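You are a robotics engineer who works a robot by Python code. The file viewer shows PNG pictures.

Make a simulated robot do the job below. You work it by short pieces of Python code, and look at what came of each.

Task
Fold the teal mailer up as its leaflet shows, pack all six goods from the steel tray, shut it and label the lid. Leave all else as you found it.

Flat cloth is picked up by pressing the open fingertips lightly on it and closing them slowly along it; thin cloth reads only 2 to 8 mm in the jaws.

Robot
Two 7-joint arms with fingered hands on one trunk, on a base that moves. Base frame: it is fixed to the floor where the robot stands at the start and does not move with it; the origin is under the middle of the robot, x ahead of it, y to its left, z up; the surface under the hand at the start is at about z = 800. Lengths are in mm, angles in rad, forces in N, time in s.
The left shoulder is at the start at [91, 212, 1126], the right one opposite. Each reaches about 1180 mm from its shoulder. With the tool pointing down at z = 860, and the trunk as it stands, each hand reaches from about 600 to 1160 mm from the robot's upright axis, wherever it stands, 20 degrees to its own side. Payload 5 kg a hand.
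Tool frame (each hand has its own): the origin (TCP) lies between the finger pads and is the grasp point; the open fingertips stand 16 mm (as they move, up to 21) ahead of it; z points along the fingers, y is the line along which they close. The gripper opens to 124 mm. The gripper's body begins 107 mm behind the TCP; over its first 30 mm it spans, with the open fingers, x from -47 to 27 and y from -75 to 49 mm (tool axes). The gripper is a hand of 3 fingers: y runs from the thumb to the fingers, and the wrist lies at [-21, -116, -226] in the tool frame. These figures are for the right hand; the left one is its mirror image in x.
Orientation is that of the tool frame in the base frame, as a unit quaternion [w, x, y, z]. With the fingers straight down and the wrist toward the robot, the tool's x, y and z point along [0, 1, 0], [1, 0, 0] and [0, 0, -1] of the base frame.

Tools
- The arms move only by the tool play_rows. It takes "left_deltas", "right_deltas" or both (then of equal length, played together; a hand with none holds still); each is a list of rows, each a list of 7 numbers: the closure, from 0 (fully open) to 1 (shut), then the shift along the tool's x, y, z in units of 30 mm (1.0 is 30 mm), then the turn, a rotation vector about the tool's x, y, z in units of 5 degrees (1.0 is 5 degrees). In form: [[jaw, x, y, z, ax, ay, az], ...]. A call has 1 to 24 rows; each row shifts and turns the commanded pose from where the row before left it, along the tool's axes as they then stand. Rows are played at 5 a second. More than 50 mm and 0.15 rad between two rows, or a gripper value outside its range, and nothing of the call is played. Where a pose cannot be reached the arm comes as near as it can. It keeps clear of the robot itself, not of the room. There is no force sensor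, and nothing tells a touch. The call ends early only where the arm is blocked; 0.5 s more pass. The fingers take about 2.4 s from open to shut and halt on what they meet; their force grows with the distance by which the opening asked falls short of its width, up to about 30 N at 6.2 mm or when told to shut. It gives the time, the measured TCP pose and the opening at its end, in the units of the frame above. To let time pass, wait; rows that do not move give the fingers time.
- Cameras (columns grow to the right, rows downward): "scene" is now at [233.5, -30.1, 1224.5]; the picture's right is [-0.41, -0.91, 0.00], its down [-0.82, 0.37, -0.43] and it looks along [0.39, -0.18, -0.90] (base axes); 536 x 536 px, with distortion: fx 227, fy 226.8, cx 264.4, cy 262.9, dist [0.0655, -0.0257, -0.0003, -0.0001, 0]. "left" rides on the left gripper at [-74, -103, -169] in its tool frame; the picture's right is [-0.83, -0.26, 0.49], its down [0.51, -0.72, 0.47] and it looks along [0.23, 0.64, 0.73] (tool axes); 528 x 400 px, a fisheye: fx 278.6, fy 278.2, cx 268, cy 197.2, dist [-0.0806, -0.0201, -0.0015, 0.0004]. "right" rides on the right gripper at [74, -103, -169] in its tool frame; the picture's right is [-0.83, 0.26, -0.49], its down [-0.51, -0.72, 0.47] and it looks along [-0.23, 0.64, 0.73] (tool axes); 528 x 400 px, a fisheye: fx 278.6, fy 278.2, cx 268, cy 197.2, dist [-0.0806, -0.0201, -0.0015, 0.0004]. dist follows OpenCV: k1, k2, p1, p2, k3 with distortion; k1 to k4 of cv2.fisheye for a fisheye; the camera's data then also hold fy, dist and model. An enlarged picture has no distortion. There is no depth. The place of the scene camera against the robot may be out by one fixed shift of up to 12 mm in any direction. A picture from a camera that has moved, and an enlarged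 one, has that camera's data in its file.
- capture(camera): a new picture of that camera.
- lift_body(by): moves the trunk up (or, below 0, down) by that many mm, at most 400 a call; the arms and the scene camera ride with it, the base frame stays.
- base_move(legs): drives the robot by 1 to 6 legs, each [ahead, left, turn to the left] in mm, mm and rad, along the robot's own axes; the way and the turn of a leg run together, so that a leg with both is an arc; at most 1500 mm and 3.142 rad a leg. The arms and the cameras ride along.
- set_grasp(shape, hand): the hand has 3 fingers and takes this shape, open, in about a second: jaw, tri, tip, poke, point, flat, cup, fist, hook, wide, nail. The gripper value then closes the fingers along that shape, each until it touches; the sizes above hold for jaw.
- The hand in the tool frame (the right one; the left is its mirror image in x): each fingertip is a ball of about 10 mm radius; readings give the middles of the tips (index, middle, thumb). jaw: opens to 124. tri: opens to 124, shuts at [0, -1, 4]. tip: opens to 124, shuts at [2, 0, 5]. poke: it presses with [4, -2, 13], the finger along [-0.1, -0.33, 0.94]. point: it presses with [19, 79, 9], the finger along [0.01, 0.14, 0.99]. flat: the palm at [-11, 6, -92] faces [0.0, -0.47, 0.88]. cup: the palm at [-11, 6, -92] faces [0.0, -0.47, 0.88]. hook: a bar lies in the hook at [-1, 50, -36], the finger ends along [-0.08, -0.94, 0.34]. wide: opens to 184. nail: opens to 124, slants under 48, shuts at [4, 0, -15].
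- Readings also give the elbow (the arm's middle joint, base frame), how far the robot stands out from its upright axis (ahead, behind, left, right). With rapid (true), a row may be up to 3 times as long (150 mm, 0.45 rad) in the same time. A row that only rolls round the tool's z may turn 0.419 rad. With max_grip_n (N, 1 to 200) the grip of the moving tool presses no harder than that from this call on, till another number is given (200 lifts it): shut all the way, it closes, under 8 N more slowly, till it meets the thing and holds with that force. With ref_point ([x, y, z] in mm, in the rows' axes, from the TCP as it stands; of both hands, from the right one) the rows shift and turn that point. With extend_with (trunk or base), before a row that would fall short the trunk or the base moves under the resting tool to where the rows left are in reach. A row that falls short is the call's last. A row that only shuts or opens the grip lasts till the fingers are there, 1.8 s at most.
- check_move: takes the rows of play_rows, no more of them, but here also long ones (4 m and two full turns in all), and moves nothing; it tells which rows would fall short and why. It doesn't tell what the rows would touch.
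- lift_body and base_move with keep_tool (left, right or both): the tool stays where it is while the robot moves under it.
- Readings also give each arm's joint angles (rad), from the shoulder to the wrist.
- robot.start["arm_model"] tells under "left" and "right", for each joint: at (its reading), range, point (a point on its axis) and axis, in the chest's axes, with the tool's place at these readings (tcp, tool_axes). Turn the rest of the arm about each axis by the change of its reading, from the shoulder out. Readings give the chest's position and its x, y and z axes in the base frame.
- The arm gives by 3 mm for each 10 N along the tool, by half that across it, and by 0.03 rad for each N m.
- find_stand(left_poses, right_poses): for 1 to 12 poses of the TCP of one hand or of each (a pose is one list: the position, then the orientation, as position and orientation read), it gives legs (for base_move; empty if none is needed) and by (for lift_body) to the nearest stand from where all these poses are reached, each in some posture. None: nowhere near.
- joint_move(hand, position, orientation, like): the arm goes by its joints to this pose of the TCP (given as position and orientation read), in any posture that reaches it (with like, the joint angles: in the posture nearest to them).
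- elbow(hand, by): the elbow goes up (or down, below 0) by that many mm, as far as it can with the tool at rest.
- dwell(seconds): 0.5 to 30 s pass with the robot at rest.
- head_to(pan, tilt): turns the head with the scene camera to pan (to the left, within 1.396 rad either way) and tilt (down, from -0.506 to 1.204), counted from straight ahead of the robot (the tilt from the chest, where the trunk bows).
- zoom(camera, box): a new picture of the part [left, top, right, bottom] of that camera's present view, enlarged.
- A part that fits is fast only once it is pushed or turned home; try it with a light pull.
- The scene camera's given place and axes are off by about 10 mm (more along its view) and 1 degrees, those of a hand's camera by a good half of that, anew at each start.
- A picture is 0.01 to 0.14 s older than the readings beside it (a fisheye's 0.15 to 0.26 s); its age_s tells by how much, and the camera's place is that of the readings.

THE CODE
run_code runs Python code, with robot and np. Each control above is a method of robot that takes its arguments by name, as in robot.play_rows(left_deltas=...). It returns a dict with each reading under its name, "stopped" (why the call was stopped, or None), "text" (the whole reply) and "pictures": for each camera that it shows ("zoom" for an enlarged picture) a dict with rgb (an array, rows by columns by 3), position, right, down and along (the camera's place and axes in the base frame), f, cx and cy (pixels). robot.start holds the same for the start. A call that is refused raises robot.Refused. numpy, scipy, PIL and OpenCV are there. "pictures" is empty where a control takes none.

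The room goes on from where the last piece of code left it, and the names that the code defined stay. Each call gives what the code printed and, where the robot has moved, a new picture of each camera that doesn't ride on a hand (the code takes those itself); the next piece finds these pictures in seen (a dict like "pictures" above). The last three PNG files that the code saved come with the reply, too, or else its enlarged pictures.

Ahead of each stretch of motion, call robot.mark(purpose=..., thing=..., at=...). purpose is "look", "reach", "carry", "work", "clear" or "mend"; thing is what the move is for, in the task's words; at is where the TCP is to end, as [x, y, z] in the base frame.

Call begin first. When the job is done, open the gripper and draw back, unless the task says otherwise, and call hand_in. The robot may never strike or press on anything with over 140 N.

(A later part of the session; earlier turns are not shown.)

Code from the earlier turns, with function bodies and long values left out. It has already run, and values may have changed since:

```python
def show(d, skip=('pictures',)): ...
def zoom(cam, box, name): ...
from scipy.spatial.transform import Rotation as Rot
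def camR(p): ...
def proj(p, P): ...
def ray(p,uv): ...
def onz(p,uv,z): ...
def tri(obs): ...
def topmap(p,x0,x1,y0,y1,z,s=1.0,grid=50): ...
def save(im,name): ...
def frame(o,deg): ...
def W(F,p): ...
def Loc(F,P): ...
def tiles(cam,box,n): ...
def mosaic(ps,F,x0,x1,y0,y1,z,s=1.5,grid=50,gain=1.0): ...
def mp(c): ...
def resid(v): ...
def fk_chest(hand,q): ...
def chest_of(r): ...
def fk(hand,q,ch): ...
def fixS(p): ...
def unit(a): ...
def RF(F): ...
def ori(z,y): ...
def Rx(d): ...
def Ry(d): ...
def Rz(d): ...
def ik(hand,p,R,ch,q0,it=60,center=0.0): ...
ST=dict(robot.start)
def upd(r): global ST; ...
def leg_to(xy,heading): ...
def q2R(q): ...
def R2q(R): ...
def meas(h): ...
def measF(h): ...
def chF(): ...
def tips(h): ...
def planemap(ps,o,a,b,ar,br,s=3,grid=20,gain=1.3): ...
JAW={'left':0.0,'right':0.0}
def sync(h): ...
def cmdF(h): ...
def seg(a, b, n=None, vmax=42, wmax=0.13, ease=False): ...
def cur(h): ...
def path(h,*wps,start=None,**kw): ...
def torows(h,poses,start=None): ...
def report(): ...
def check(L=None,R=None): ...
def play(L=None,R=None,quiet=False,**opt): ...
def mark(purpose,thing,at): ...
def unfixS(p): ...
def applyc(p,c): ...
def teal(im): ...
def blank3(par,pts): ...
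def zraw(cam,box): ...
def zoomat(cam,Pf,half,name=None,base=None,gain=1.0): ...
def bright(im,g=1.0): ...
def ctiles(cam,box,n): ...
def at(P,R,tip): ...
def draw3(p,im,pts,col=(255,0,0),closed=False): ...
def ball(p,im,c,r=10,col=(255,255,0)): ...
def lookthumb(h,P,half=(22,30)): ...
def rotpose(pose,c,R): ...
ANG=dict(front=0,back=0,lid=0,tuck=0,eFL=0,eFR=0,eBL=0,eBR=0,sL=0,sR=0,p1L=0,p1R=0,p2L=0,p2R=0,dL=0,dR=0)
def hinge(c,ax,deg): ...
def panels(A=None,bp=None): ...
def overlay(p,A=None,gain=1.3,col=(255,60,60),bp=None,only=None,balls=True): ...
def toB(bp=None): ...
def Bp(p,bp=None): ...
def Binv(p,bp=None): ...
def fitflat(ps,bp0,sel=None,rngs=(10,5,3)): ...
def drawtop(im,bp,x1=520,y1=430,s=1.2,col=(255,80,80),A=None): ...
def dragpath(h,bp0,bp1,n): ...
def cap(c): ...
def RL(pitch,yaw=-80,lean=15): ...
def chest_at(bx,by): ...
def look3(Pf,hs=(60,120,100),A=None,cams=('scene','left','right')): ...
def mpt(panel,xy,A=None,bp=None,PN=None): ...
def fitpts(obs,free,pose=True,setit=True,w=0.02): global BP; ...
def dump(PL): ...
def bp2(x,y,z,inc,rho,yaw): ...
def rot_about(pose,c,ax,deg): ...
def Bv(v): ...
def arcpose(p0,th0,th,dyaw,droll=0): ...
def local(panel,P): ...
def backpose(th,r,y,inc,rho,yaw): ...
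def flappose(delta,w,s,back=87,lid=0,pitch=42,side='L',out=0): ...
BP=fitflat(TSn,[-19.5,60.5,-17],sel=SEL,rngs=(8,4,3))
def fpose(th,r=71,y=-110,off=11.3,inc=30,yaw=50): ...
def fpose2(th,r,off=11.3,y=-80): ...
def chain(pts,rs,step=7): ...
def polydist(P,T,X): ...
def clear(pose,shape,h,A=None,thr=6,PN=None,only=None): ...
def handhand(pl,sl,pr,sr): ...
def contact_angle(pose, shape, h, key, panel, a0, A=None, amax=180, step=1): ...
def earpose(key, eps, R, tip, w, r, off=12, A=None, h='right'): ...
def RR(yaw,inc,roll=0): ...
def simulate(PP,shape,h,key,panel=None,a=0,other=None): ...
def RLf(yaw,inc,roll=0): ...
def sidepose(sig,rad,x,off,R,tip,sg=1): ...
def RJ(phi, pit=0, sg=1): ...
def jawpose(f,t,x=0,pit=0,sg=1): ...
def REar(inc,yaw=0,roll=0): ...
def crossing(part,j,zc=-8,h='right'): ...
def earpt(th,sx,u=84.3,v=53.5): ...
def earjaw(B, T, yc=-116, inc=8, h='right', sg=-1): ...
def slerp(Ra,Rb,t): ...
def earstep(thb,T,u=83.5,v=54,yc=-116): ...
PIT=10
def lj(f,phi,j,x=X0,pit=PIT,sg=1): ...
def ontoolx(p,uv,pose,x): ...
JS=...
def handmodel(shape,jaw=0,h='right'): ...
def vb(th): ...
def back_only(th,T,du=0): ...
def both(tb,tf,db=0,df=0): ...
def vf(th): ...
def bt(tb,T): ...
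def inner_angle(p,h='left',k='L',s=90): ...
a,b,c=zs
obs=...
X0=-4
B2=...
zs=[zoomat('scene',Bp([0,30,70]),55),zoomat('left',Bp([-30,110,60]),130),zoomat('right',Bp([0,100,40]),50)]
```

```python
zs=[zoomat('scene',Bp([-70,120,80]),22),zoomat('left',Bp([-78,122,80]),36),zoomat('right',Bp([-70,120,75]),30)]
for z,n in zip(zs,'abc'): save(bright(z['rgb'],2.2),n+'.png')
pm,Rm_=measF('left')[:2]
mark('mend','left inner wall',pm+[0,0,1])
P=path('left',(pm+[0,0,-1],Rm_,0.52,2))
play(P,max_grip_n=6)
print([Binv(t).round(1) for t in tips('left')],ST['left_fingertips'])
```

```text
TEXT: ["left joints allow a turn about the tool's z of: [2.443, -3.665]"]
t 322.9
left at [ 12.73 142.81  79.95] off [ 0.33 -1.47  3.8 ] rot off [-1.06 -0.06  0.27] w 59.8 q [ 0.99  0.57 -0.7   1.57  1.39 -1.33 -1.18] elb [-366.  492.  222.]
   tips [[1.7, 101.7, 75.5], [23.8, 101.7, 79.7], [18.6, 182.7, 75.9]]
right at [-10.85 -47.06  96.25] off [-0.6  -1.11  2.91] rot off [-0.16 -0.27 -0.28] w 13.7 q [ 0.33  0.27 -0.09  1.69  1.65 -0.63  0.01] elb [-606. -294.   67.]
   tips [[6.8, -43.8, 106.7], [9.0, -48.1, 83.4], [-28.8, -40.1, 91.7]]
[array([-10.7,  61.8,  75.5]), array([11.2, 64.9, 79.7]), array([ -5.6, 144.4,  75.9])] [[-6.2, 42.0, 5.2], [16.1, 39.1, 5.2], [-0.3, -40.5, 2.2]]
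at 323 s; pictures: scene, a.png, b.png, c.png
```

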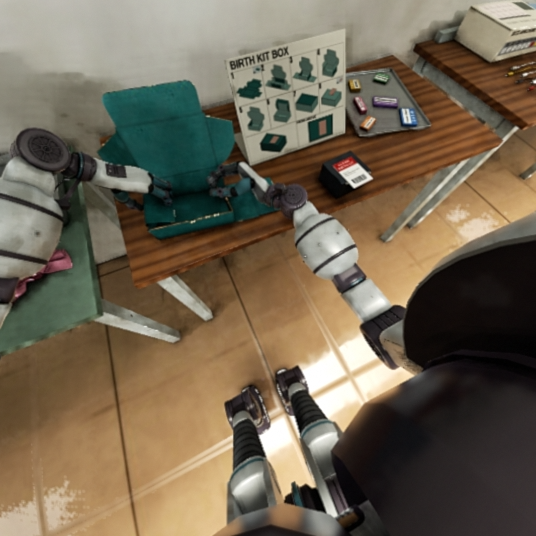

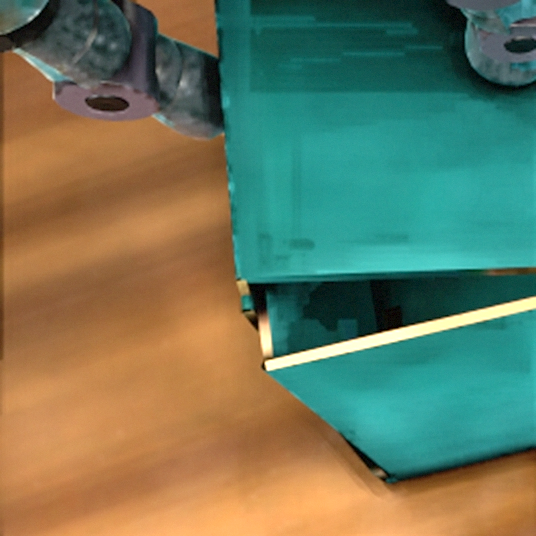

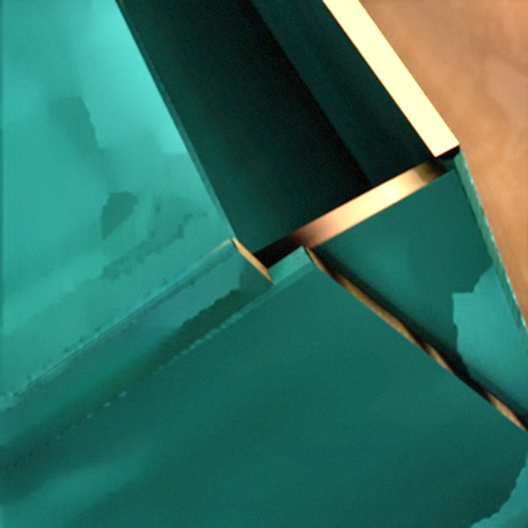

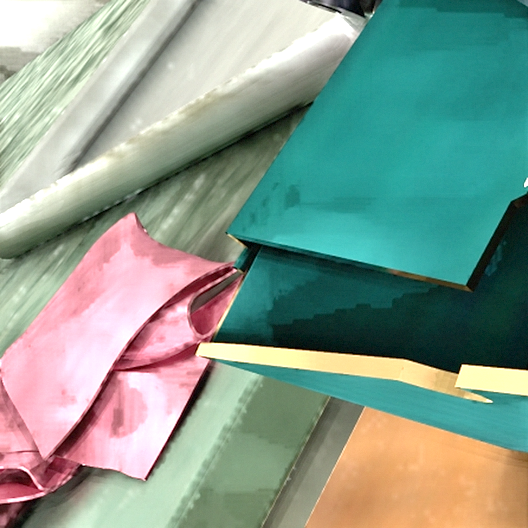

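```python
ANG.update(p1L=8,p2L=102,eBR=114,eFR=100)
zs=[zoomat('scene',Bp([0,0,60]),55),zoomat('scene',Bp([0,-120,80]),30),zoomat('right',Bp([-20,-100,60]),120)]
for z,n in zip(zs,'abc'): save(overlay(z,gain=1.7),n+'.png')
pm,Rm_=measF('right')[:2]
print([Binv(t).round(1) for t in tips('right')],ST['right_fingertips'])
for zc in (-10,-17,-24,-30): print(zc,Binv(pm+Rm_@crossing('mid',JAW['right'],zc)[:3]).round(1),Binv(pm+Rm_@crossing('th',JAW['right'],zc)[:3]).round(1))
```

```text
[array([ 15.3, -81.4, 106.7]), array([ 18. , -85.5,  83.4]), array([-20.5, -82.9,  91.7])] [[8.3, 18.3, 5.2], [-15.4, 17.3, 4.6], [-0.8, -19.4, 3.9]]
-10 [  39.5 -100.5   89.6] [-27.5 -96.4  93.4]
-17 [  42.5 -107.5   91.1] [ -31.  -103.2   93.8]
-24 [  45.4 -114.5   92.7] [ -33.7 -110.    94.4]
-30 [  47.9 -120.6   94. ] [ -35.5 -115.9   95. ]
at 323 s; pictures: a.png, b.png, c.png
```

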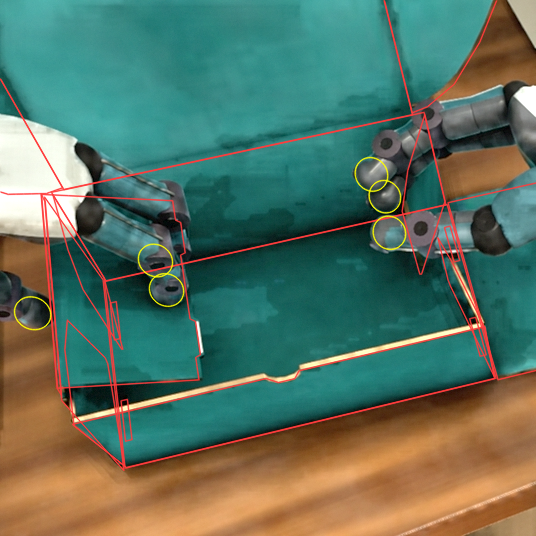

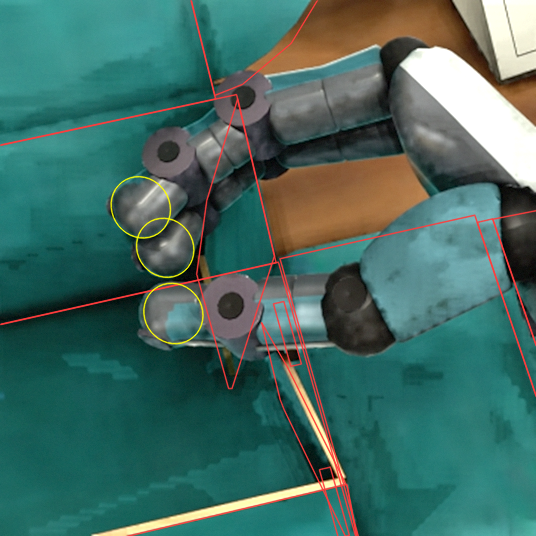

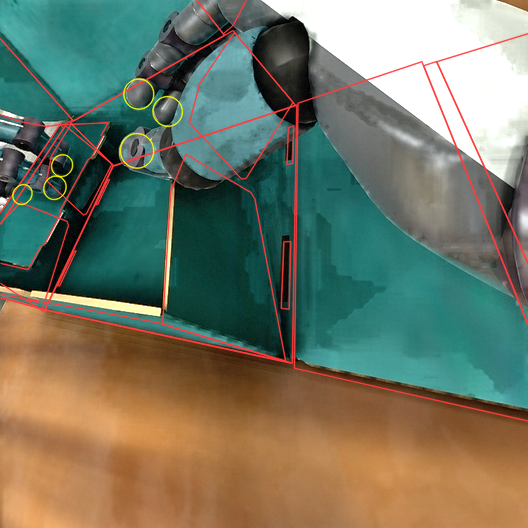

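```python
def midpt(j,fr=0.25):
    a,b,c=[np.array(x,float) for x in JS['mid']]; J=a*2*(j-.5)*(j-1)-b*4*j*(j-1)+c*2*j*(j-.5)
    return J[1]+fr*(J[2]-J[1])
pc,Rc,jc=cur('right')
M0=Binv(pc+Rc@midpt(jc)); print('cmd contact',M0,'meas',Binv(pm+Rm_@midpt(jc)),jc)
def rj(M,j,zt,inc=8):
    m=midpt(j); t=crossing('th',j,-22)[:3]
    a=np.radians(inc); R0=ori([0,np.cos(a),-np.sin(a)],[1,0,0]); v=R0@(m-t)
    s=np.hypot(v[0],v[2]); ang=np.degrees(np.arcsin((M[2]-zt)/s)-np.arctan2(v[2],v[0]))
    R=Rz(BP[2])@Ry(-ang)@R0
    return (Bp(M)-R@m,R,j)
g=rj(M0,jc,Binv(pc+Rc@crossing('th',jc,-22)[:3])[2]); print(g[0]-pc,np.degrees(Rot.from_matrix(g[1].T@Rc).as_rotvec()))
O=[]
js=np.linspace(jc,0,12)[1:]
for i,j in enumerate(js):
    f=(i+1)/len(js); O.append(rj(M0+np.array([0,-7,0.8])*f,j,min(98,94+2*(i+1))))
M1=M0+np.array([0,-7,0.8])
O+=[O[-1]]
D=[rj(M1,0,z) for z in (88,76,64)]
for p in O+D: print(round(p[2],2),Binv(p[0]).round(0),Binv(p[0]+p[1]@crossing('th',p[2],-22)[:3]).round(0),clear(p,'jaw','right',{'eBR':106,'back':84},thr=8))
check(R=O+D)
```

```text
cmd contact [  41.5  -102.64   87.21] meas [  41.01 -104.04   90.37] 0.869364983161011
[-0.56 -1.03  0.  ] [-1.43 -0.24  0.2 ]
0.79 [ -5. -87.  96.] [ -41. -109.   96.] {'mid-eBR': -1.0, 'th-eFR': 2.8}
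0.71 [ -9. -88.  97.] [ -49. -109.   98.] {'mid-eBR': -1.3, 'th-eFR': 3.9}
0.63 [-13. -88.  97.] [ -57. -110.   98.] {'mid-eBR': -1.4, 'th-eFR': 5.1}
0.55 [-17. -88.  97.] [ -64. -110.   98.] {'mid-eBR': -1.5, 'th-eFR': 6.4}
0.47 [-20. -88.  97.] [ -72. -110.   98.] {'mid-eBR': -1.5, 'th-eFR': 7.6}
0.4 [-24. -88.  97.] [ -79. -110.   98.] {'mid-eBR': -1.5}
0.32 [-28. -88.  97.] [ -86. -110.   98.] {'mid-eBR': -1.4}
0.24 [-31. -88.  97.] [ -92. -110.   98.] {'mid-eBR': -1.4}
0.16 [-34. -88.  97.] [ -98. -109.   98.] {'mid-eBR': -1.4, 'th-front': 5.3}
0.08 [-37. -87.  97.] [-104. -109.   98.] {'mid-eBR': -1.5, 'th-front': 6.2}
0.0 [-40. -87.  97.] [-109. -109.   98.] {'mid-eBR': -1.6}
0.0 [-40. -87.  97.] [-109. -109.   98.] {'mid-eBR': -1.6}
0 [-41. -87.  92.] [-109. -109.   88.] {'mid-eBR': -1.6, 'th-front': 1.1, 'th-eFR': 3.8}
0 [-41. -87.  85.] [-109. -109.   76.] {'mid-eBR': -1.6, 'th-front': -7.7, 'th-eFR': -5.3}
0 [-40. -87.  79.] [-108. -109.   64.] {'mid-eBR': -1.6, 'th-front': -6.4, 'th-eFR': -5.3}
every row is in reach
right fingertips at the last pose, as now bent (base frame): [[525.0, -87.0, 893.0], [528.0, -92.0, 871.0], [493.0, -75.0, 875.0]]
at 323 s; pictures: scene
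```

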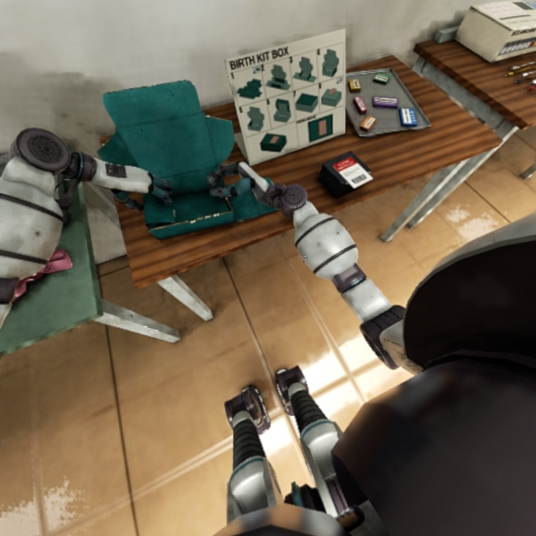

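```python
def rj(M,j,zt,yaw=0,inc=8):
    m=midpt(j); t=crossing('th',j,-22)[:3]
    a=np.radians(inc); R0=ori([0,np.cos(a),-np.sin(a)],[1,0,0]); v=R0@(m-t)
    s=np.hypot(v[0],v[2]); ang=np.degrees(np.arcsin((M[2]-zt)/s)-np.arctan2(v[2],v[0]))
    R=Rz(BP[2]+yaw)@Ry(-ang)@R0
    return (Bp(M)-R@m,R,j)
N=16; js=np.linspace(jc,0,N+1); O=[]
for i in range(1,N+3):
    f=min(1,max(0,i-1.2)/N); jh=jc*(1-f)
    p=rj(M0+np.array([0,-6,0.8])*f,jh,min(98,94+2*i),1.5+7.5*f)
    O.append((p[0],p[1],float(js[min(i,N)])))
M1=M0+np.array([0,-6,0.8])
D=[rj(M1,0,z,9) for z in (88,76,64)]
for p in O[-2:]+D: print(round(p[2],2),Binv(p[0]).round(0),Binv(p[0]+p[1]@crossing('th',p[2],-22)[:3]).round(0),Binv(p[0]+p[1]@np.array([0,-73,3])).round(0),clear(p,'jaw','right',{'eBR':106,'back':84},thr=8))
mark('mend','front wall, to push it upright',O[-1][0])
play(R=O,max_grip_n=8)
pm,Rm_=measF('right')[:2]
print([Binv(t).round(1) for t in tips('right')],ST['right_fingertips'])
ANG.update(eBR=106,back=84)
zs=[zoomat('scene',Bp([0,0,60]),55),zoomat('scene',Bp([-30,-120,80]),40),zoomat('right',Bp([-40,-100,60]),120)]
for z,n in zip(zs,'abc'): save(overlay(z,gain=1.7),n+'.png')
```

```text
0.0 [-42. -99.  97.] [-107. -131.   98.] [-115. -108.   94.] {'mid-eBR': -1.3}
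0.0 [-43. -99.  97.] [-107. -132.   98.] [-115. -108.   94.] {'mid-eBR': -1.3}
0 [-43. -99.  92.] [-108. -132.   88.] [-115. -108.   84.] {'mid-eBR': -1.3, 'th-front': 1.8, 'th-eFR': 5.0}
0 [-43. -99.  85.] [-107. -132.   76.] [-115. -108.   72.] {'mid-eBR': -1.3, 'th-front': -1.5, 'th-eFR': 0.2}
0 [-43. -99.  79.] [-106. -131.   64.] [-113. -107.   60.] {'mid-eBR': -1.3, 'th-front': -0.7, 'th-eFR': 1.3}
TEXT: ["right joints allow a turn about the tool's z of: [2.967, -2.967]"]
t 327.2
left at [ 12.03 144.48  79.55] off [-0.37  0.2   3.4 ] rot off [-0.6   0.09  0.19] w 58.7 q [ 1.    0.56 -0.71  1.57  1.38 -1.33 -1.18] elb [-364.  490.  228.]
   tips [[0.2, 107.8, 74.5], [23.0, 103.3, 78.9], [18.2, 184.5, 73.9]]
right at [-54.71 -54.23  99.05] off [-1.42 -1.11  1.79] rot off [-0.22 -0.49 -0.2 ] w 120.4 q [ 0.33  0.38 -0.12  1.72  1.7  -0.79  0.15] elb [-605. -339.   86.]
   tips [[15.1, -48.1, 110.6], [25.7, -51.9, 86.8], [-126.8, -52.3, 96.3]]
[array([ 24.1, -84.5, 110.6]), array([ 35.1, -86.8,  86.8]), array([-115.7, -109. ,   96.3])] [[9.3, 70.3, 4.2], [-15.2, 79.8, 3.8], [0.7, -72.1, 2.6]]
at 327 s; pictures: scene, a.png, b.png, c.png
```

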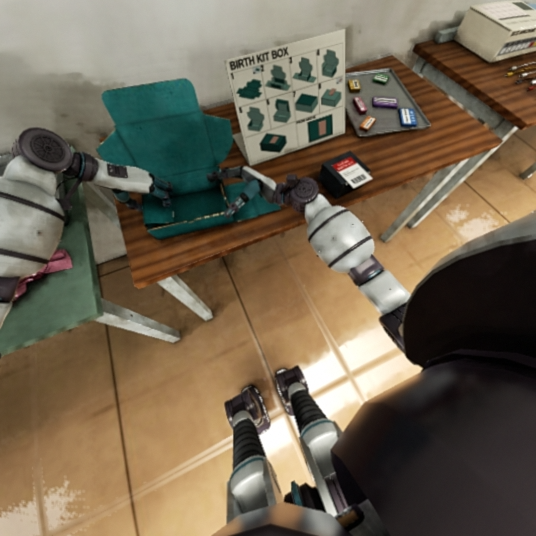

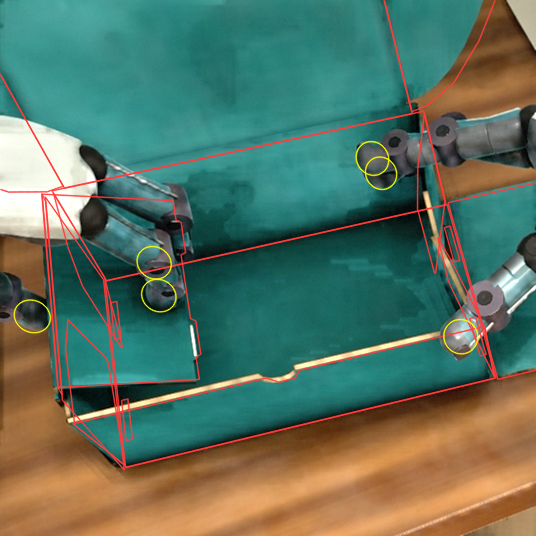

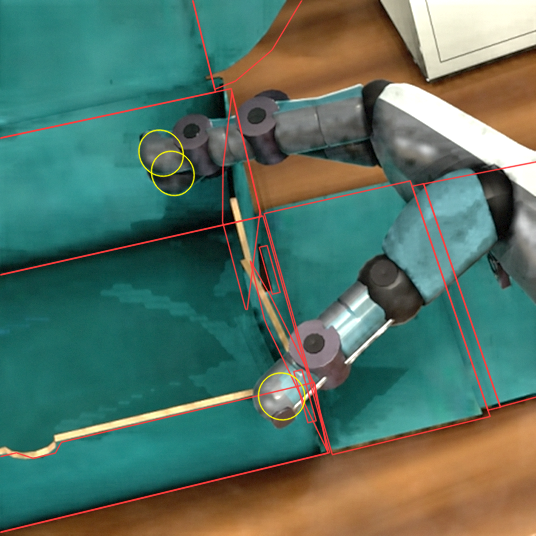

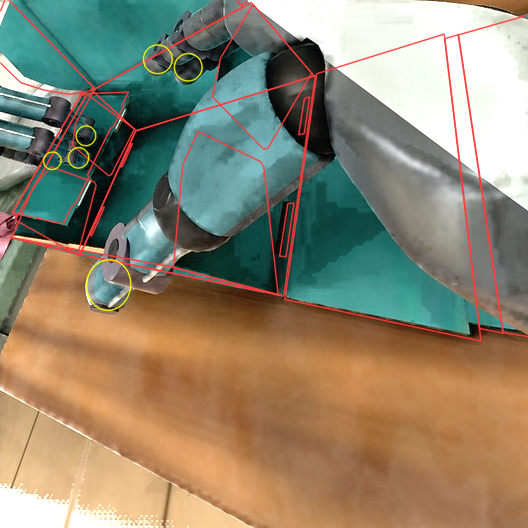

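```python
print(Binv(cur('left')[0]),cur('left')[2])
pl=jawpose((68,98),(142,63),-4,PIT); pl=(pl[0],pl[1],JAW['left'])
L=path('left',pl+(3,))
mark('mend','front wall, to push it upright',D[-1][0])
play(L,D+[D[-1]],max_grip_n=8)
print([Binv(t).round(1) for t in tips('right')],ST['right_fingertips'],[Binv(t).round(1) for t in tips('left')])
ANG.update(eBR=102,back=82,p1L=5,p2L=82)
zs=[zoomat('scene',Bp([0,0,60]),55),zoomat('scene',Bp([-30,-120,80]),40),zoomat('right',Bp([-40,-100,60]),120)]
for z,n in zip(zs,'abc'): save(overlay(z,gain=1.7),n+'.png')
```

```text
[ -6.2  105.45  76.15] 0.52
TEXT: ["left joints allow a turn about the tool's z of: [1.92, -2.967]", "right joints allow a turn about the tool's z of: [3.665, -2.618]"]
t 328.4
left at [ 13.64 147.14  88.25] off [-0.09  0.54  1.52] rot off [ 0.17 -0.13  0.14] w 59.5 q [ 0.89  0.53 -0.52  1.43  1.73 -1.32 -1.42] elb [-394.  483.  195.]
   tips [[1.4, 110.3, 99.0], [24.8, 108.1, 102.8], [19.0, 181.8, 67.2]]
right at [-54.26 -54.    81.15] off [-0.98 -0.87  2.46] rot off [-0.25 -0.45 -0.17] w 117.3 q [ 0.32  0.27 -0.04  1.62  1.85 -0.87 -0.26] elb [-611. -295.   66.]
   tips [[10.6, -46.2, 107.3], [20.3, -50.8, 84.0], [-123.9, -52.1, 62.4]]
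[array([ 19.3, -83.3, 107.3]), array([ 29.6, -86.4,  84. ]), array([-112.9, -108.5,   62.4])] [[9.0, 69.5, 5.8], [-16.4, 72.7, 4.8], [0.7, -72.1, 2.6]] [array([-12.2,  70.3,  99. ]), array([ 11.3,  71.5, 102.8]), array([ -5.1, 143.5,  67.2])]
at 332 s; pictures: scene, a.png, b.png, c.png
```

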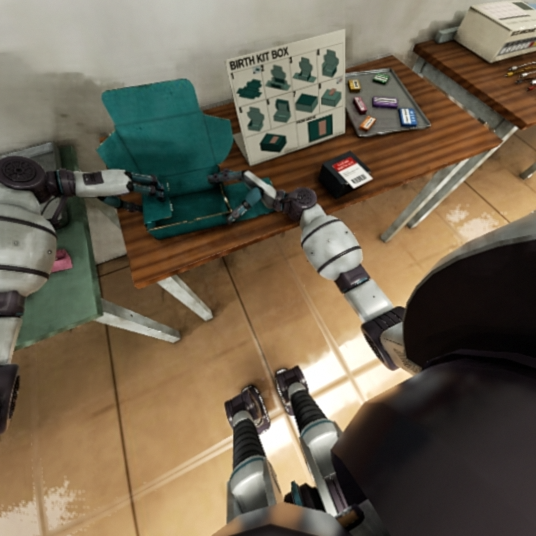

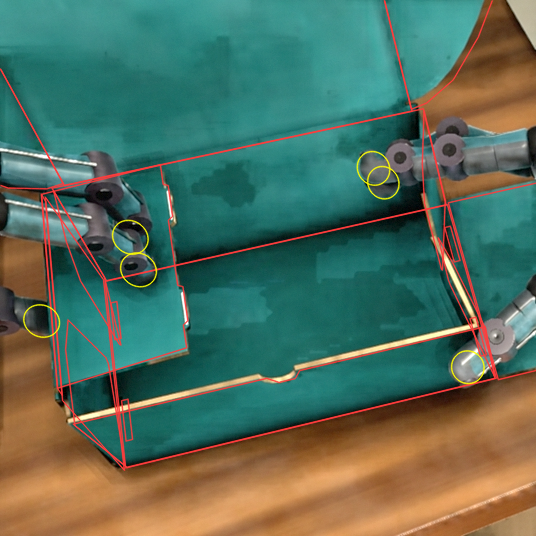

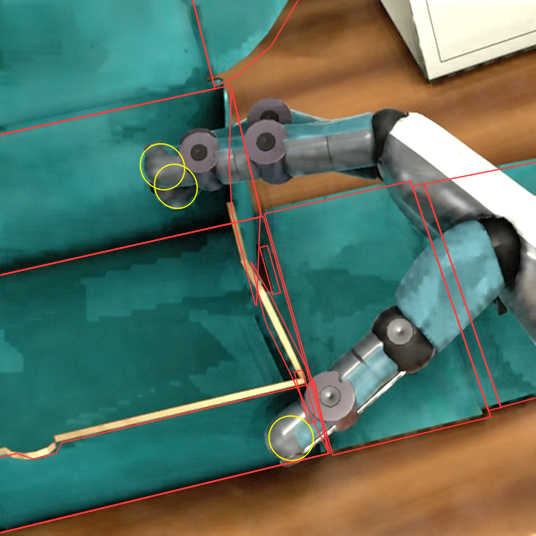

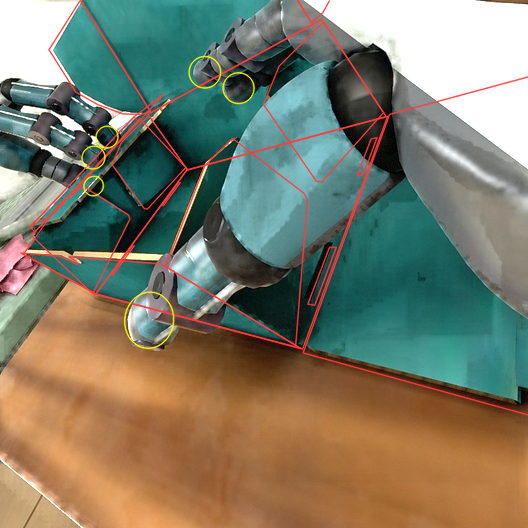

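```python
BP=BP+np.array([0.3,2.5,0]); M1=Binv(cur('right')[0]+cur('right')[1]@midpt(0)); print(M1)
C=[rj(M1+np.array([-3,0,-1.5])*f,0.185*f,64,9) for f in (.25,.5,.75,1)]
for p in C: print(round(p[2],2),Binv(p[0]+p[1]@crossing('th',p[2],-12)[:3]).round(0),clear(p,'jaw','right',{'eBR':102,'back':86,'front':88},thr=8))
mark('mend','push front wall upright',C[-1][0])
play(R=C+[C[-1]],max_grip_n=11)
print([Binv(t).round(1) for t in tips('right')],ST['right_fingertips'])
ANG.update(back=86,front=88)
zs=[zoomat('scene',Bp([0,0,60]),55),zoomat('left',Bp([-78,122,70]),60),zoomat('right',Bp([-40,-60,60]),120)]
for z,n in zip(zs,'abc'): save(overlay(z,gain=1.7),n+'.png')
```

```text
[  41.56 -111.16   88.01]
0.05 [-106. -124.   62.] {'mid-eBR': 0.1}
0.09 [-103. -124.   62.] {'mid-eBR': -0.3, 'th-front': 6.4}
0.14 [-100. -124.   63.] {'mid-eBR': -0.7, 'th-front': 3.3, 'th-eFR': 6.3}
0.18 [ -96. -124.   63.] {'mid-eBR': -1.1, 'th-front': 0.2, 'th-eFR': 3.2}
TEXT: ["right joints allow a turn about the tool's z of: [3.316, -2.618]"]
t 333.7
left at [ 13.58 147.33  88.15] off [-0.15  0.73  1.42] rot off [ 0.06 -0.14  0.14] w 59.4 q [ 0.89  0.53 -0.52  1.43  1.73 -1.32 -1.42] elb [-394.  483.  195.]
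   tips [[0.6, 110.7, 99.0], [24.8, 108.4, 102.8], [18.9, 182.0, 67.0]]
right at [-51.19 -54.86  80.15] off [-2.11 -0.29  2.  ] rot off [-0.03 -0.55  0.03] w 108.3 q [ 0.33  0.26 -0.03  1.6   1.87 -0.89 -0.29] elb [-605. -292.   70.]
   tips [[5.3, -47.9, 104.3], [14.5, -51.0, 83.9], [-103.6, -50.6, 63.9]]
[array([ 14.5, -88.3, 104.3]), array([ 23.9, -90. ,  83.9]), array([ -92.9, -106.5,   63.9])] [[8.0, 61.1, 5.1], [-14.3, 64.1, 5.0], [-0.2, -54.8, 5.1]]
at 334 s; pictures: scene, a.png, b.png, c.png
```

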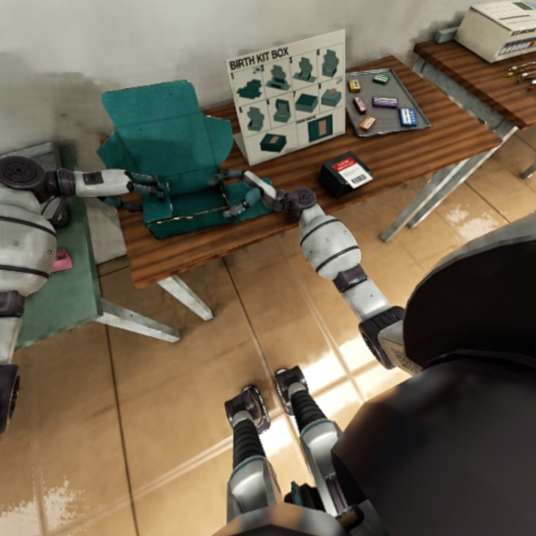

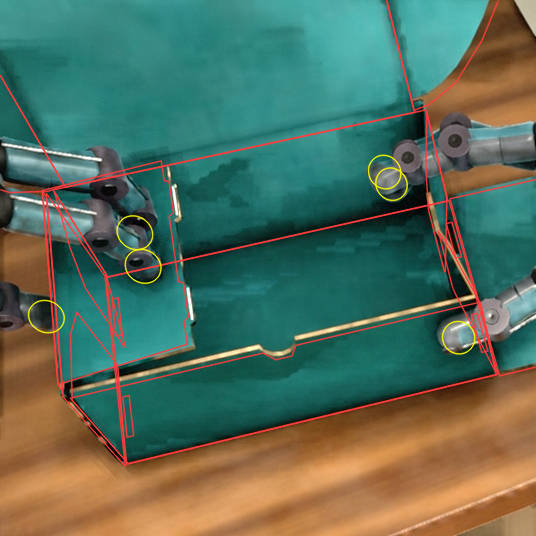

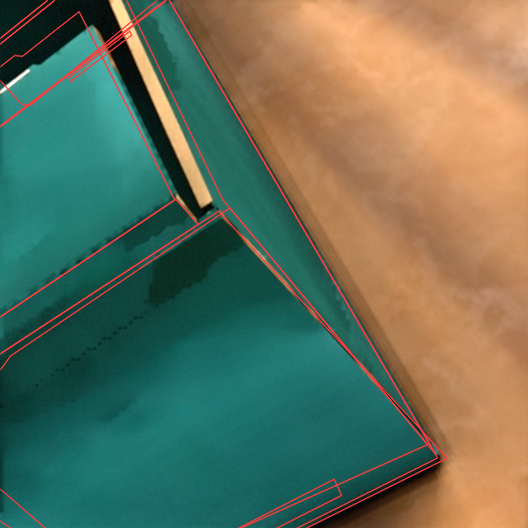

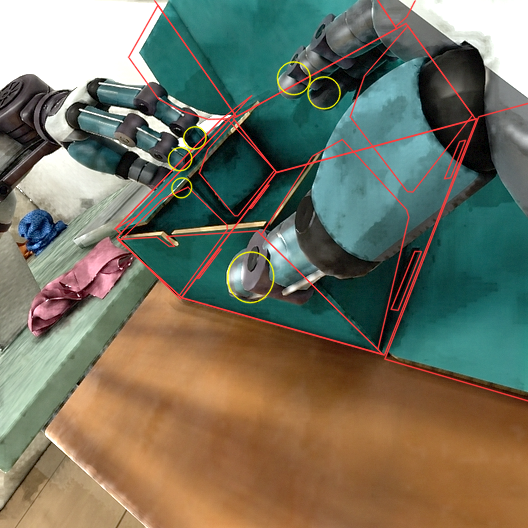

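```python
a,b,c=zs
fitpts([(a,'front',(-162.3,125),(70,391)),(a,'base',(-81,126),(126,463)),(a,'base',(-81,-126),(498,374)),(b,'base',(-81,126),(440,458)),(b,'front',(-162.3,125),(207,207)),(b,'sL',(-82.6,209.4),(221,214)),(c,'base',(-81,-126),(385,355)),(c,'base',(-81,126),(181,298)),(c,'front',(-162.3,125),(121,236)),(a,'inL',(-75.6,294.7),(193,348)),(a,'inL',(75.6,294.7),(169,166)),(b,'inL',(-75.6,294.7),(97,27))],['front','sL','p2L'],w=0.05)
def off(h): return measF(h)[0]-cur(h)[0]
def guarded(h,P,n=2,lim=7,**kw):
    for i in range(0,len(P),n):
        play(**{('L' if h=='left' else 'R'):P[i:i+n]},quiet=True,**kw)
        o=off(h); print(i+n,'off',o.round(1),'w',ST[h+'_width'],[Binv(t).round(0).tolist() for t in tips(h)])
        if np.linalg.norm(o)>lim: print('held back'); return False
    return True
X0=-5
B3=[(p[0],p[1],JAW['left']) for p in (jawpose((65,88),(141,60),X0,PIT),jawpose((63,78),(140,56),X0,PIT),jawpose((62,71),(139.5,54),X0,PIT))]
mark('work','press left inner wall down against the ears',B3[-1][0])
guarded('left',B3,3,max_grip_n=10)
ANG.update(p1L=30,p2L=88)
zs=[zoomat('scene',Bp([0,30,60]),55),zoomat('left',Bp([-78,122,70]),60),zoomat('right',Bp([0,100,50]),50)]
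for z,n in zip(zs,'abc'): save(overlay(z,gain=1.7),n+'.png')
```

```text
pose [ 3.48 41.   -8.37] {'front': 90.6, 'sL': 89.6, 'p2L': 85.8} res [0.9 0.5 0.2 0.8 0.7 1.6 0.3 0.7 0.7 0.8 1.  0.9]
TEXT: ["left joints allow a turn about the tool's z of: [2.269, -3.491]"]
3 off [0.2 0.8 1.5] w 59.6 [[-13.0, 64.0, 73.0], [11.0, 64.0, 77.0], [-6.0, 142.0, 58.0]]
at 335 s; pictures: scene, a.png, b.png, c.png
```

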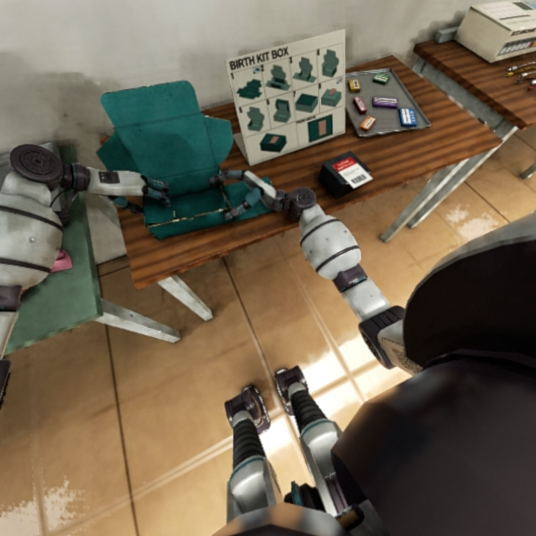

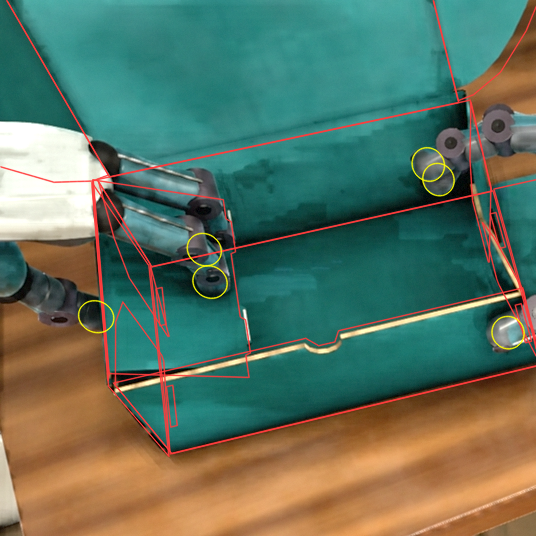

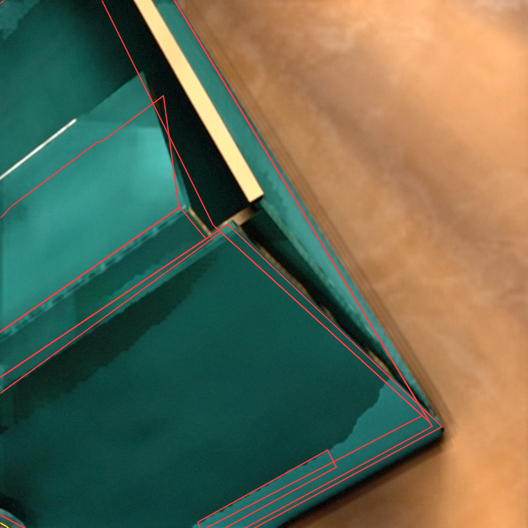

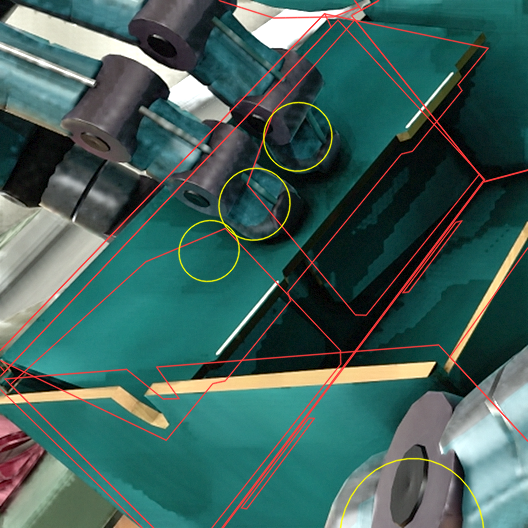

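```python
ANG.update(front=87)
B4=[jawpose(f,t,X0,PIT) for f,t in (((66,63),(139.5,53)),((71,57),(139.5,51)),((77,51),(139.5,49)),((83,46),(139.5,47)))]
print([round(p[2],2) for p in B4])
guarded('left',B4,2,lim=6,max_grip_n=12)
ANG.update(p1L=58,p2L=92)
zs=[zoomat('scene',Bp([0,30,60]),55),zoomat('left',Bp([-78,122,70]),60),zoomat('right',Bp([0,100,50]),50)]
for z,n in zip(zs,'abc'): save(overlay(z,gain=1.7),n+'.png')
```

```text
[0.56, 0.6, 0.65, 0.7]
TEXT: ["left joints allow a turn about the tool's z of: [2.269, -3.665]"]
2 off [-1.  -0.1  1.2] w 50.0 [[-14.0, 70.0, 59.0], [10.0, 71.0, 63.0], [-7.0, 140.0, 55.0]]
TEXT: ["left joints allow a turn about the tool's z of: [2.269, -3.665]"]
4 off [1.1 0.6 1. ] w 37.2 [[-13.0, 86.0, 49.0], [11.0, 84.0, 52.0], [-5.0, 138.0, 52.0]]
at 338 s; pictures: scene, a.png, b.png, c.png
```

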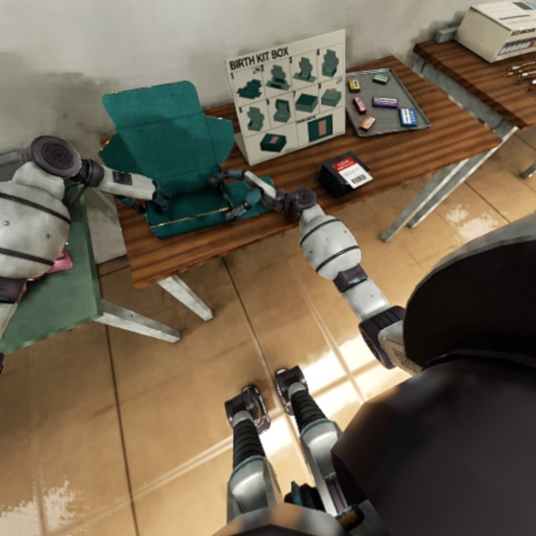

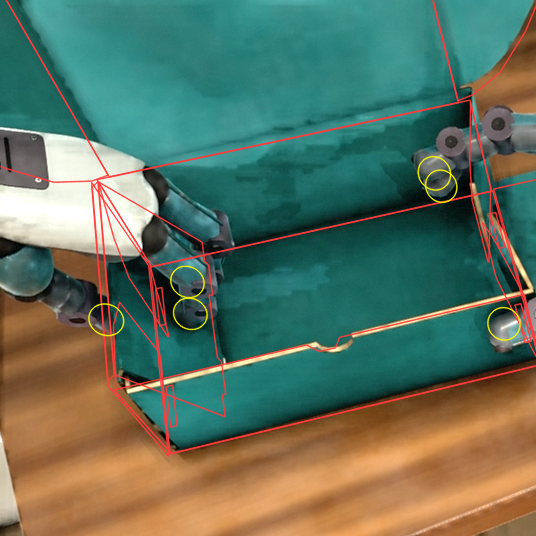

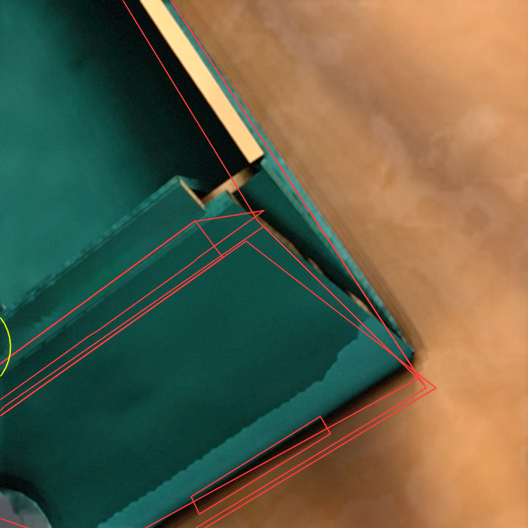

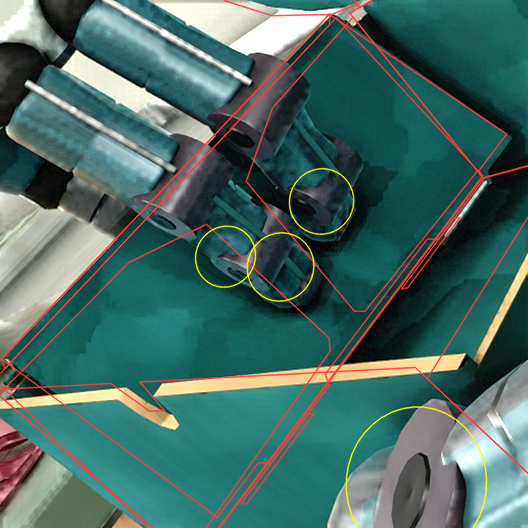

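```python
upd(robot.dwell(seconds=0.5))
zs=[zoomat('scene',Bp([-10,0,50]),55),zoomat('left',Bp([-20,125,40]),110),zoomat('right',Bp([-30,20,40]),110)]
for z,n in zip(zs,'abc'): save(overlay(z,gain=1.9,only=['none']),n+'.png')
print([Binv(t).round(1) for t in tips('left')],ST['left_width'],[Binv(t).round(1) for t in tips('right')],ST['right_width'])
```

```text
[array([-13.4,  85.4,  46.7]), array([ 9. , 86.6, 49.7]), array([ -5.3, 135.7,  50.5])] 30.9 [array([ 14.1, -89.5, 103.4]), array([ 21.6, -91.1,  81.3]), array([ -97.6, -110.1,   60.5])] 99.9
at 339 s; pictures: scene, a.png, b.png, c.png
```

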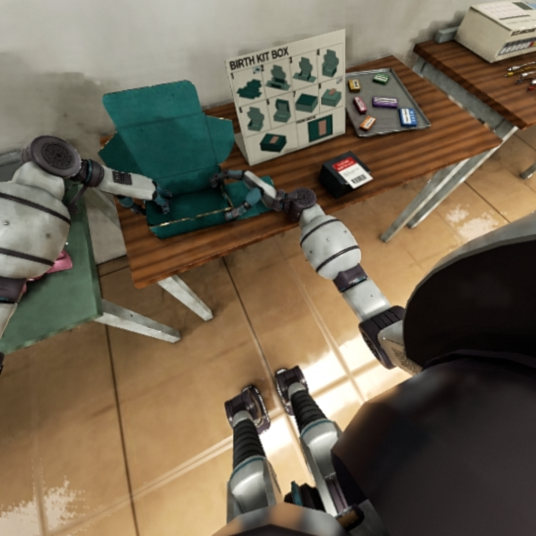

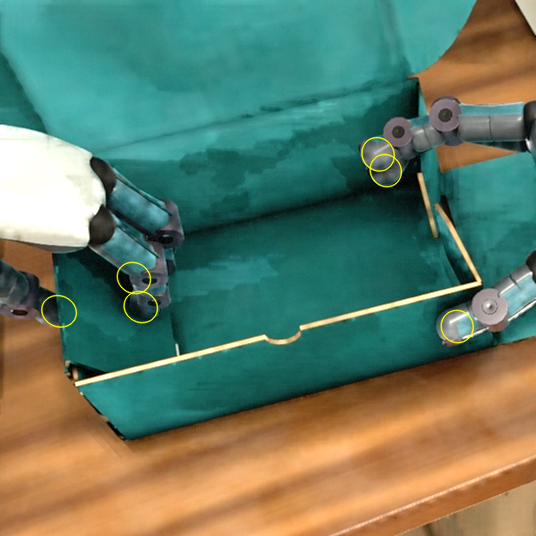

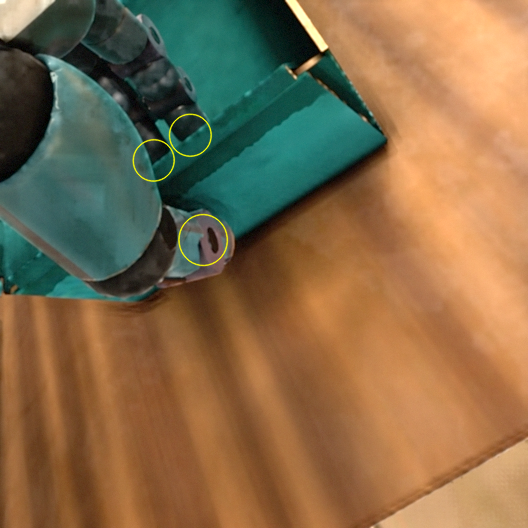

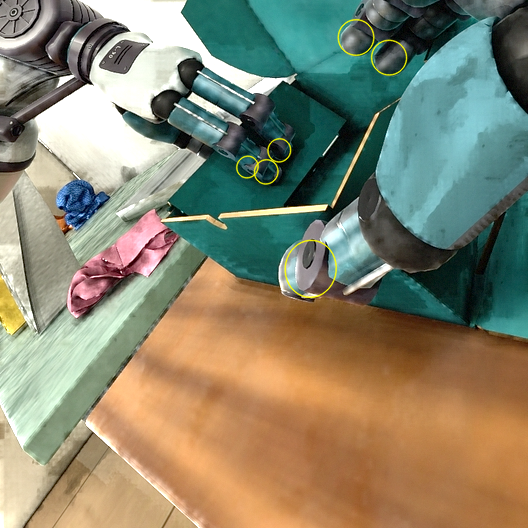

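```python
a,b,c=zs
obs=[(a,'front',(-162.3,125),(76,383)),(a,'front',(-162.3,-125),(479,284)),(a,'base',(-81,126),(127,439)),(a,'base',(-81,-126),(497,346)),(b,'base',(-81,126),(386,141)),(b,'front',(-162.3,125),(325,50)),(b,'sL',(-82.6,209.4),(308,70)),(c,'front',(-162.3,-125),(329,207)),(c,'base',(-81,-126),(472,327)),(c,'base',(-81,126),(237,278)),(c,'inL',(75.6,294.7),(346,121)),(a,'back',(161.5,-125),(417,80)),(c,'eBR',(144.5,-202),(399,99)),(a,'eBR',(144.5,-202),(421,173))]
fitpts(obs[:12],['front','sL','p1L','back'],w=0.05)
for z,n in zip(zs,'abc'): save(overlay(z,gain=1.8),n+'.png')
print([Binv(t).round(1) for t in tips('left')],[Binv(t).round(1) for t in tips('right')])
```

```text
pose [ 4.8  35.5  -6.82] {'front': 83.5, 'sL': 89.2, 'p1L': 57.2, 'back': 82.3} res [1.7 2.8 2.7 0.4 0.8 1.  0.7 2.1 0.8 2.1 0.2 0.6]
[array([-13.1,  91.1,  46.7]), array([ 9.4, 91.6, 49.7]), array([ -3.6, 141.1,  50.5])] [array([  9.7, -84.6, 103.4]), array([ 17.2, -86.4,  81.3]), array([-102.5, -102.1,   60.5])]
at 339 s; pictures: a.png, b.png, c.png
```

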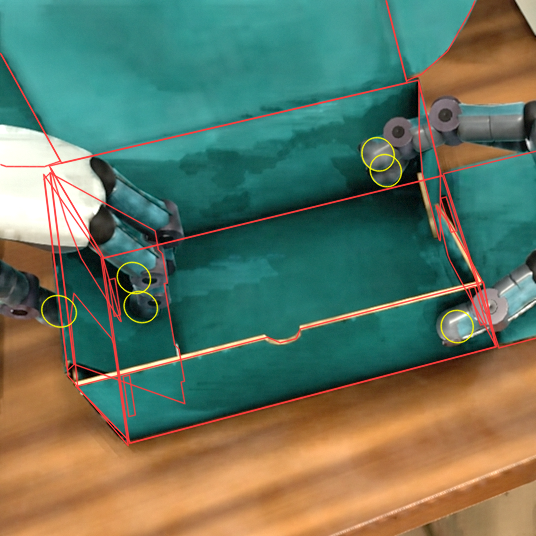

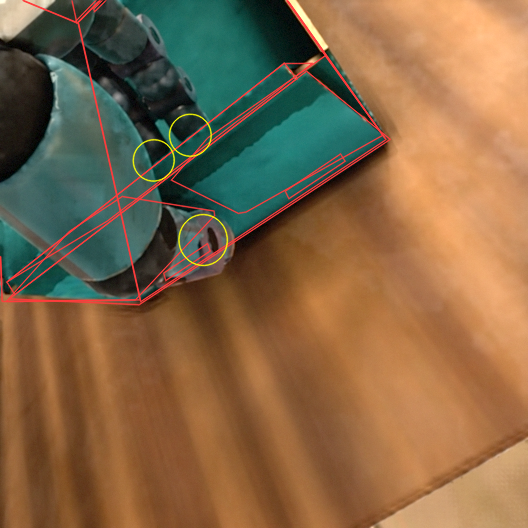

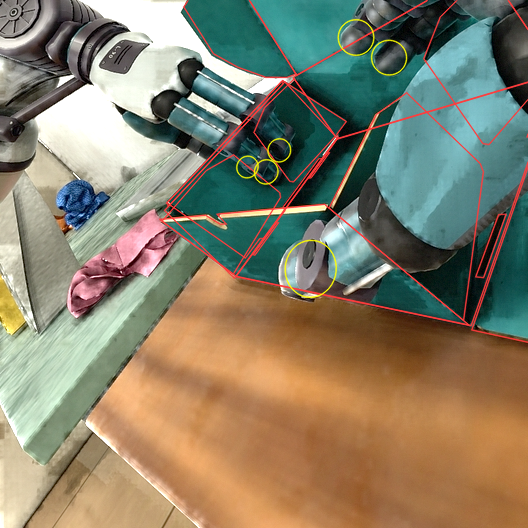

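```python
X0=-3
B5=[jawpose(f,t,X0,PIT) for f,t in (((94,42),(139.5,48)),((100,39),(139.3,45)),((105.5,37),(139,42)),((110.5,35),(139,39)))]
print([round(p[2],2) for p in B5],JAW)
guarded('left',B5,2,lim=6,max_grip_n=14)
ANG.update(p1L=84,p2L=95)
zs=[zoomat('scene',Bp([0,30,60]),55),zoomat('left',Bp([-60,122,60]),70),zoomat('right',Bp([10,110,30]),40)]
for z,n in zip(zs,'abc'): save(overlay(z,gain=1.9),n+'.png')
```

```text
[0.78, 0.83, 0.88, 0.92] {'left': 0.6967807176017283, 'right': 0.185}
TEXT: ["left joints allow a turn about the tool's z of: [2.443, -3.665]"]
2 off [ 0.5 -0.   2.1] w 32.3 [[-10.0, 90.0, 41.0], [13.0, 91.0, 45.0], [-3.0, 141.0, 52.0]]
TEXT: ["left joints allow a turn about the tool's z of: [2.443, -3.665]"]
4 off [ 1.  -0.3  1.8] w 32.8 [[-10.0, 97.0, 37.0], [13.0, 99.0, 41.0], [-2.0, 145.0, 45.0]]
at 341 s; pictures: scene, a.png, b.png, c.png
```

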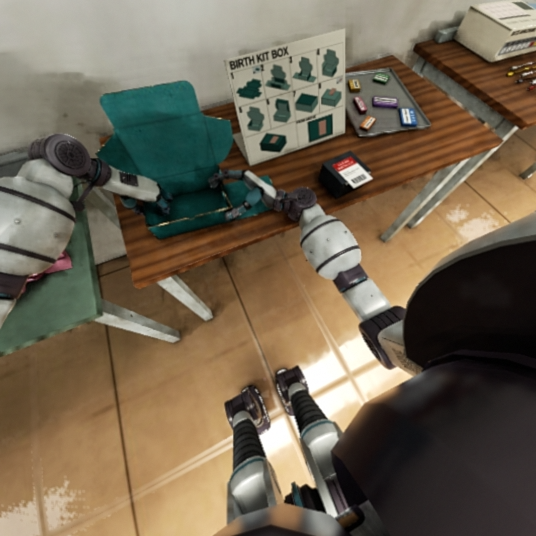

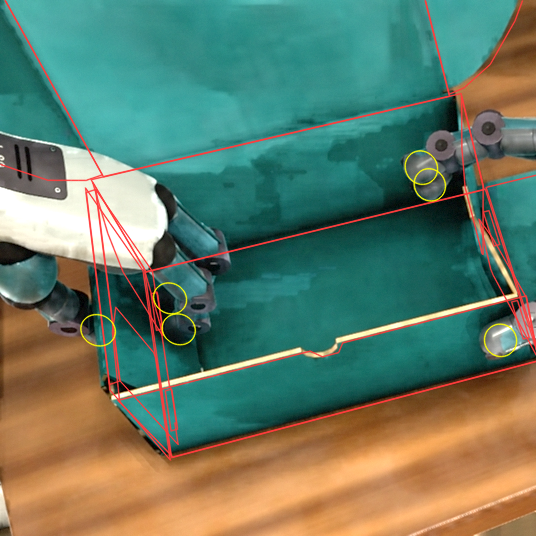

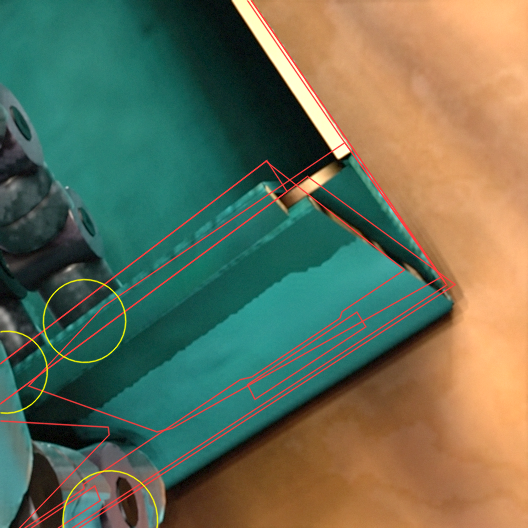

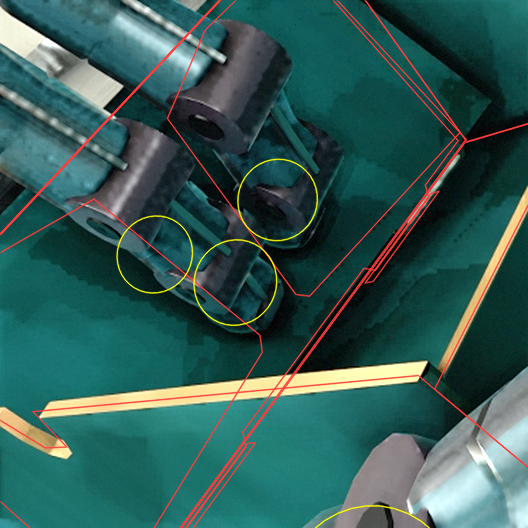

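```python
zs=[zoomat('scene',Bp([-10,0,50]),55),zoomat('scene',Bp([0,-120,70]),32),zoomat('left',Bp([-20,125,40]),110)]
for z,n in zip(zs,'abc'): save(overlay(z,gain=1.9,only=['base','front','back','eBR','eFR','sL']),n+'.png')
pm,Rm_=measF('right')[:2]; print(Binv(pm+Rm_@midpt(0.185)),Binv(cur('right')[0]+cur('right')[1]@midpt(0.185)),ST['right_fingertips'],off('right'))
```

```text
[  32.56 -108.44   87.7 ] [  33.95 -106.24   86.51] [[9.1, 59.7, 4.5], [-15.2, 60.1, 4.8], [-0.8, -61.3, 3.2]] [-1.53 -1.89  0.6 ]
at 341 s; pictures: a.png, b.png, c.png
```

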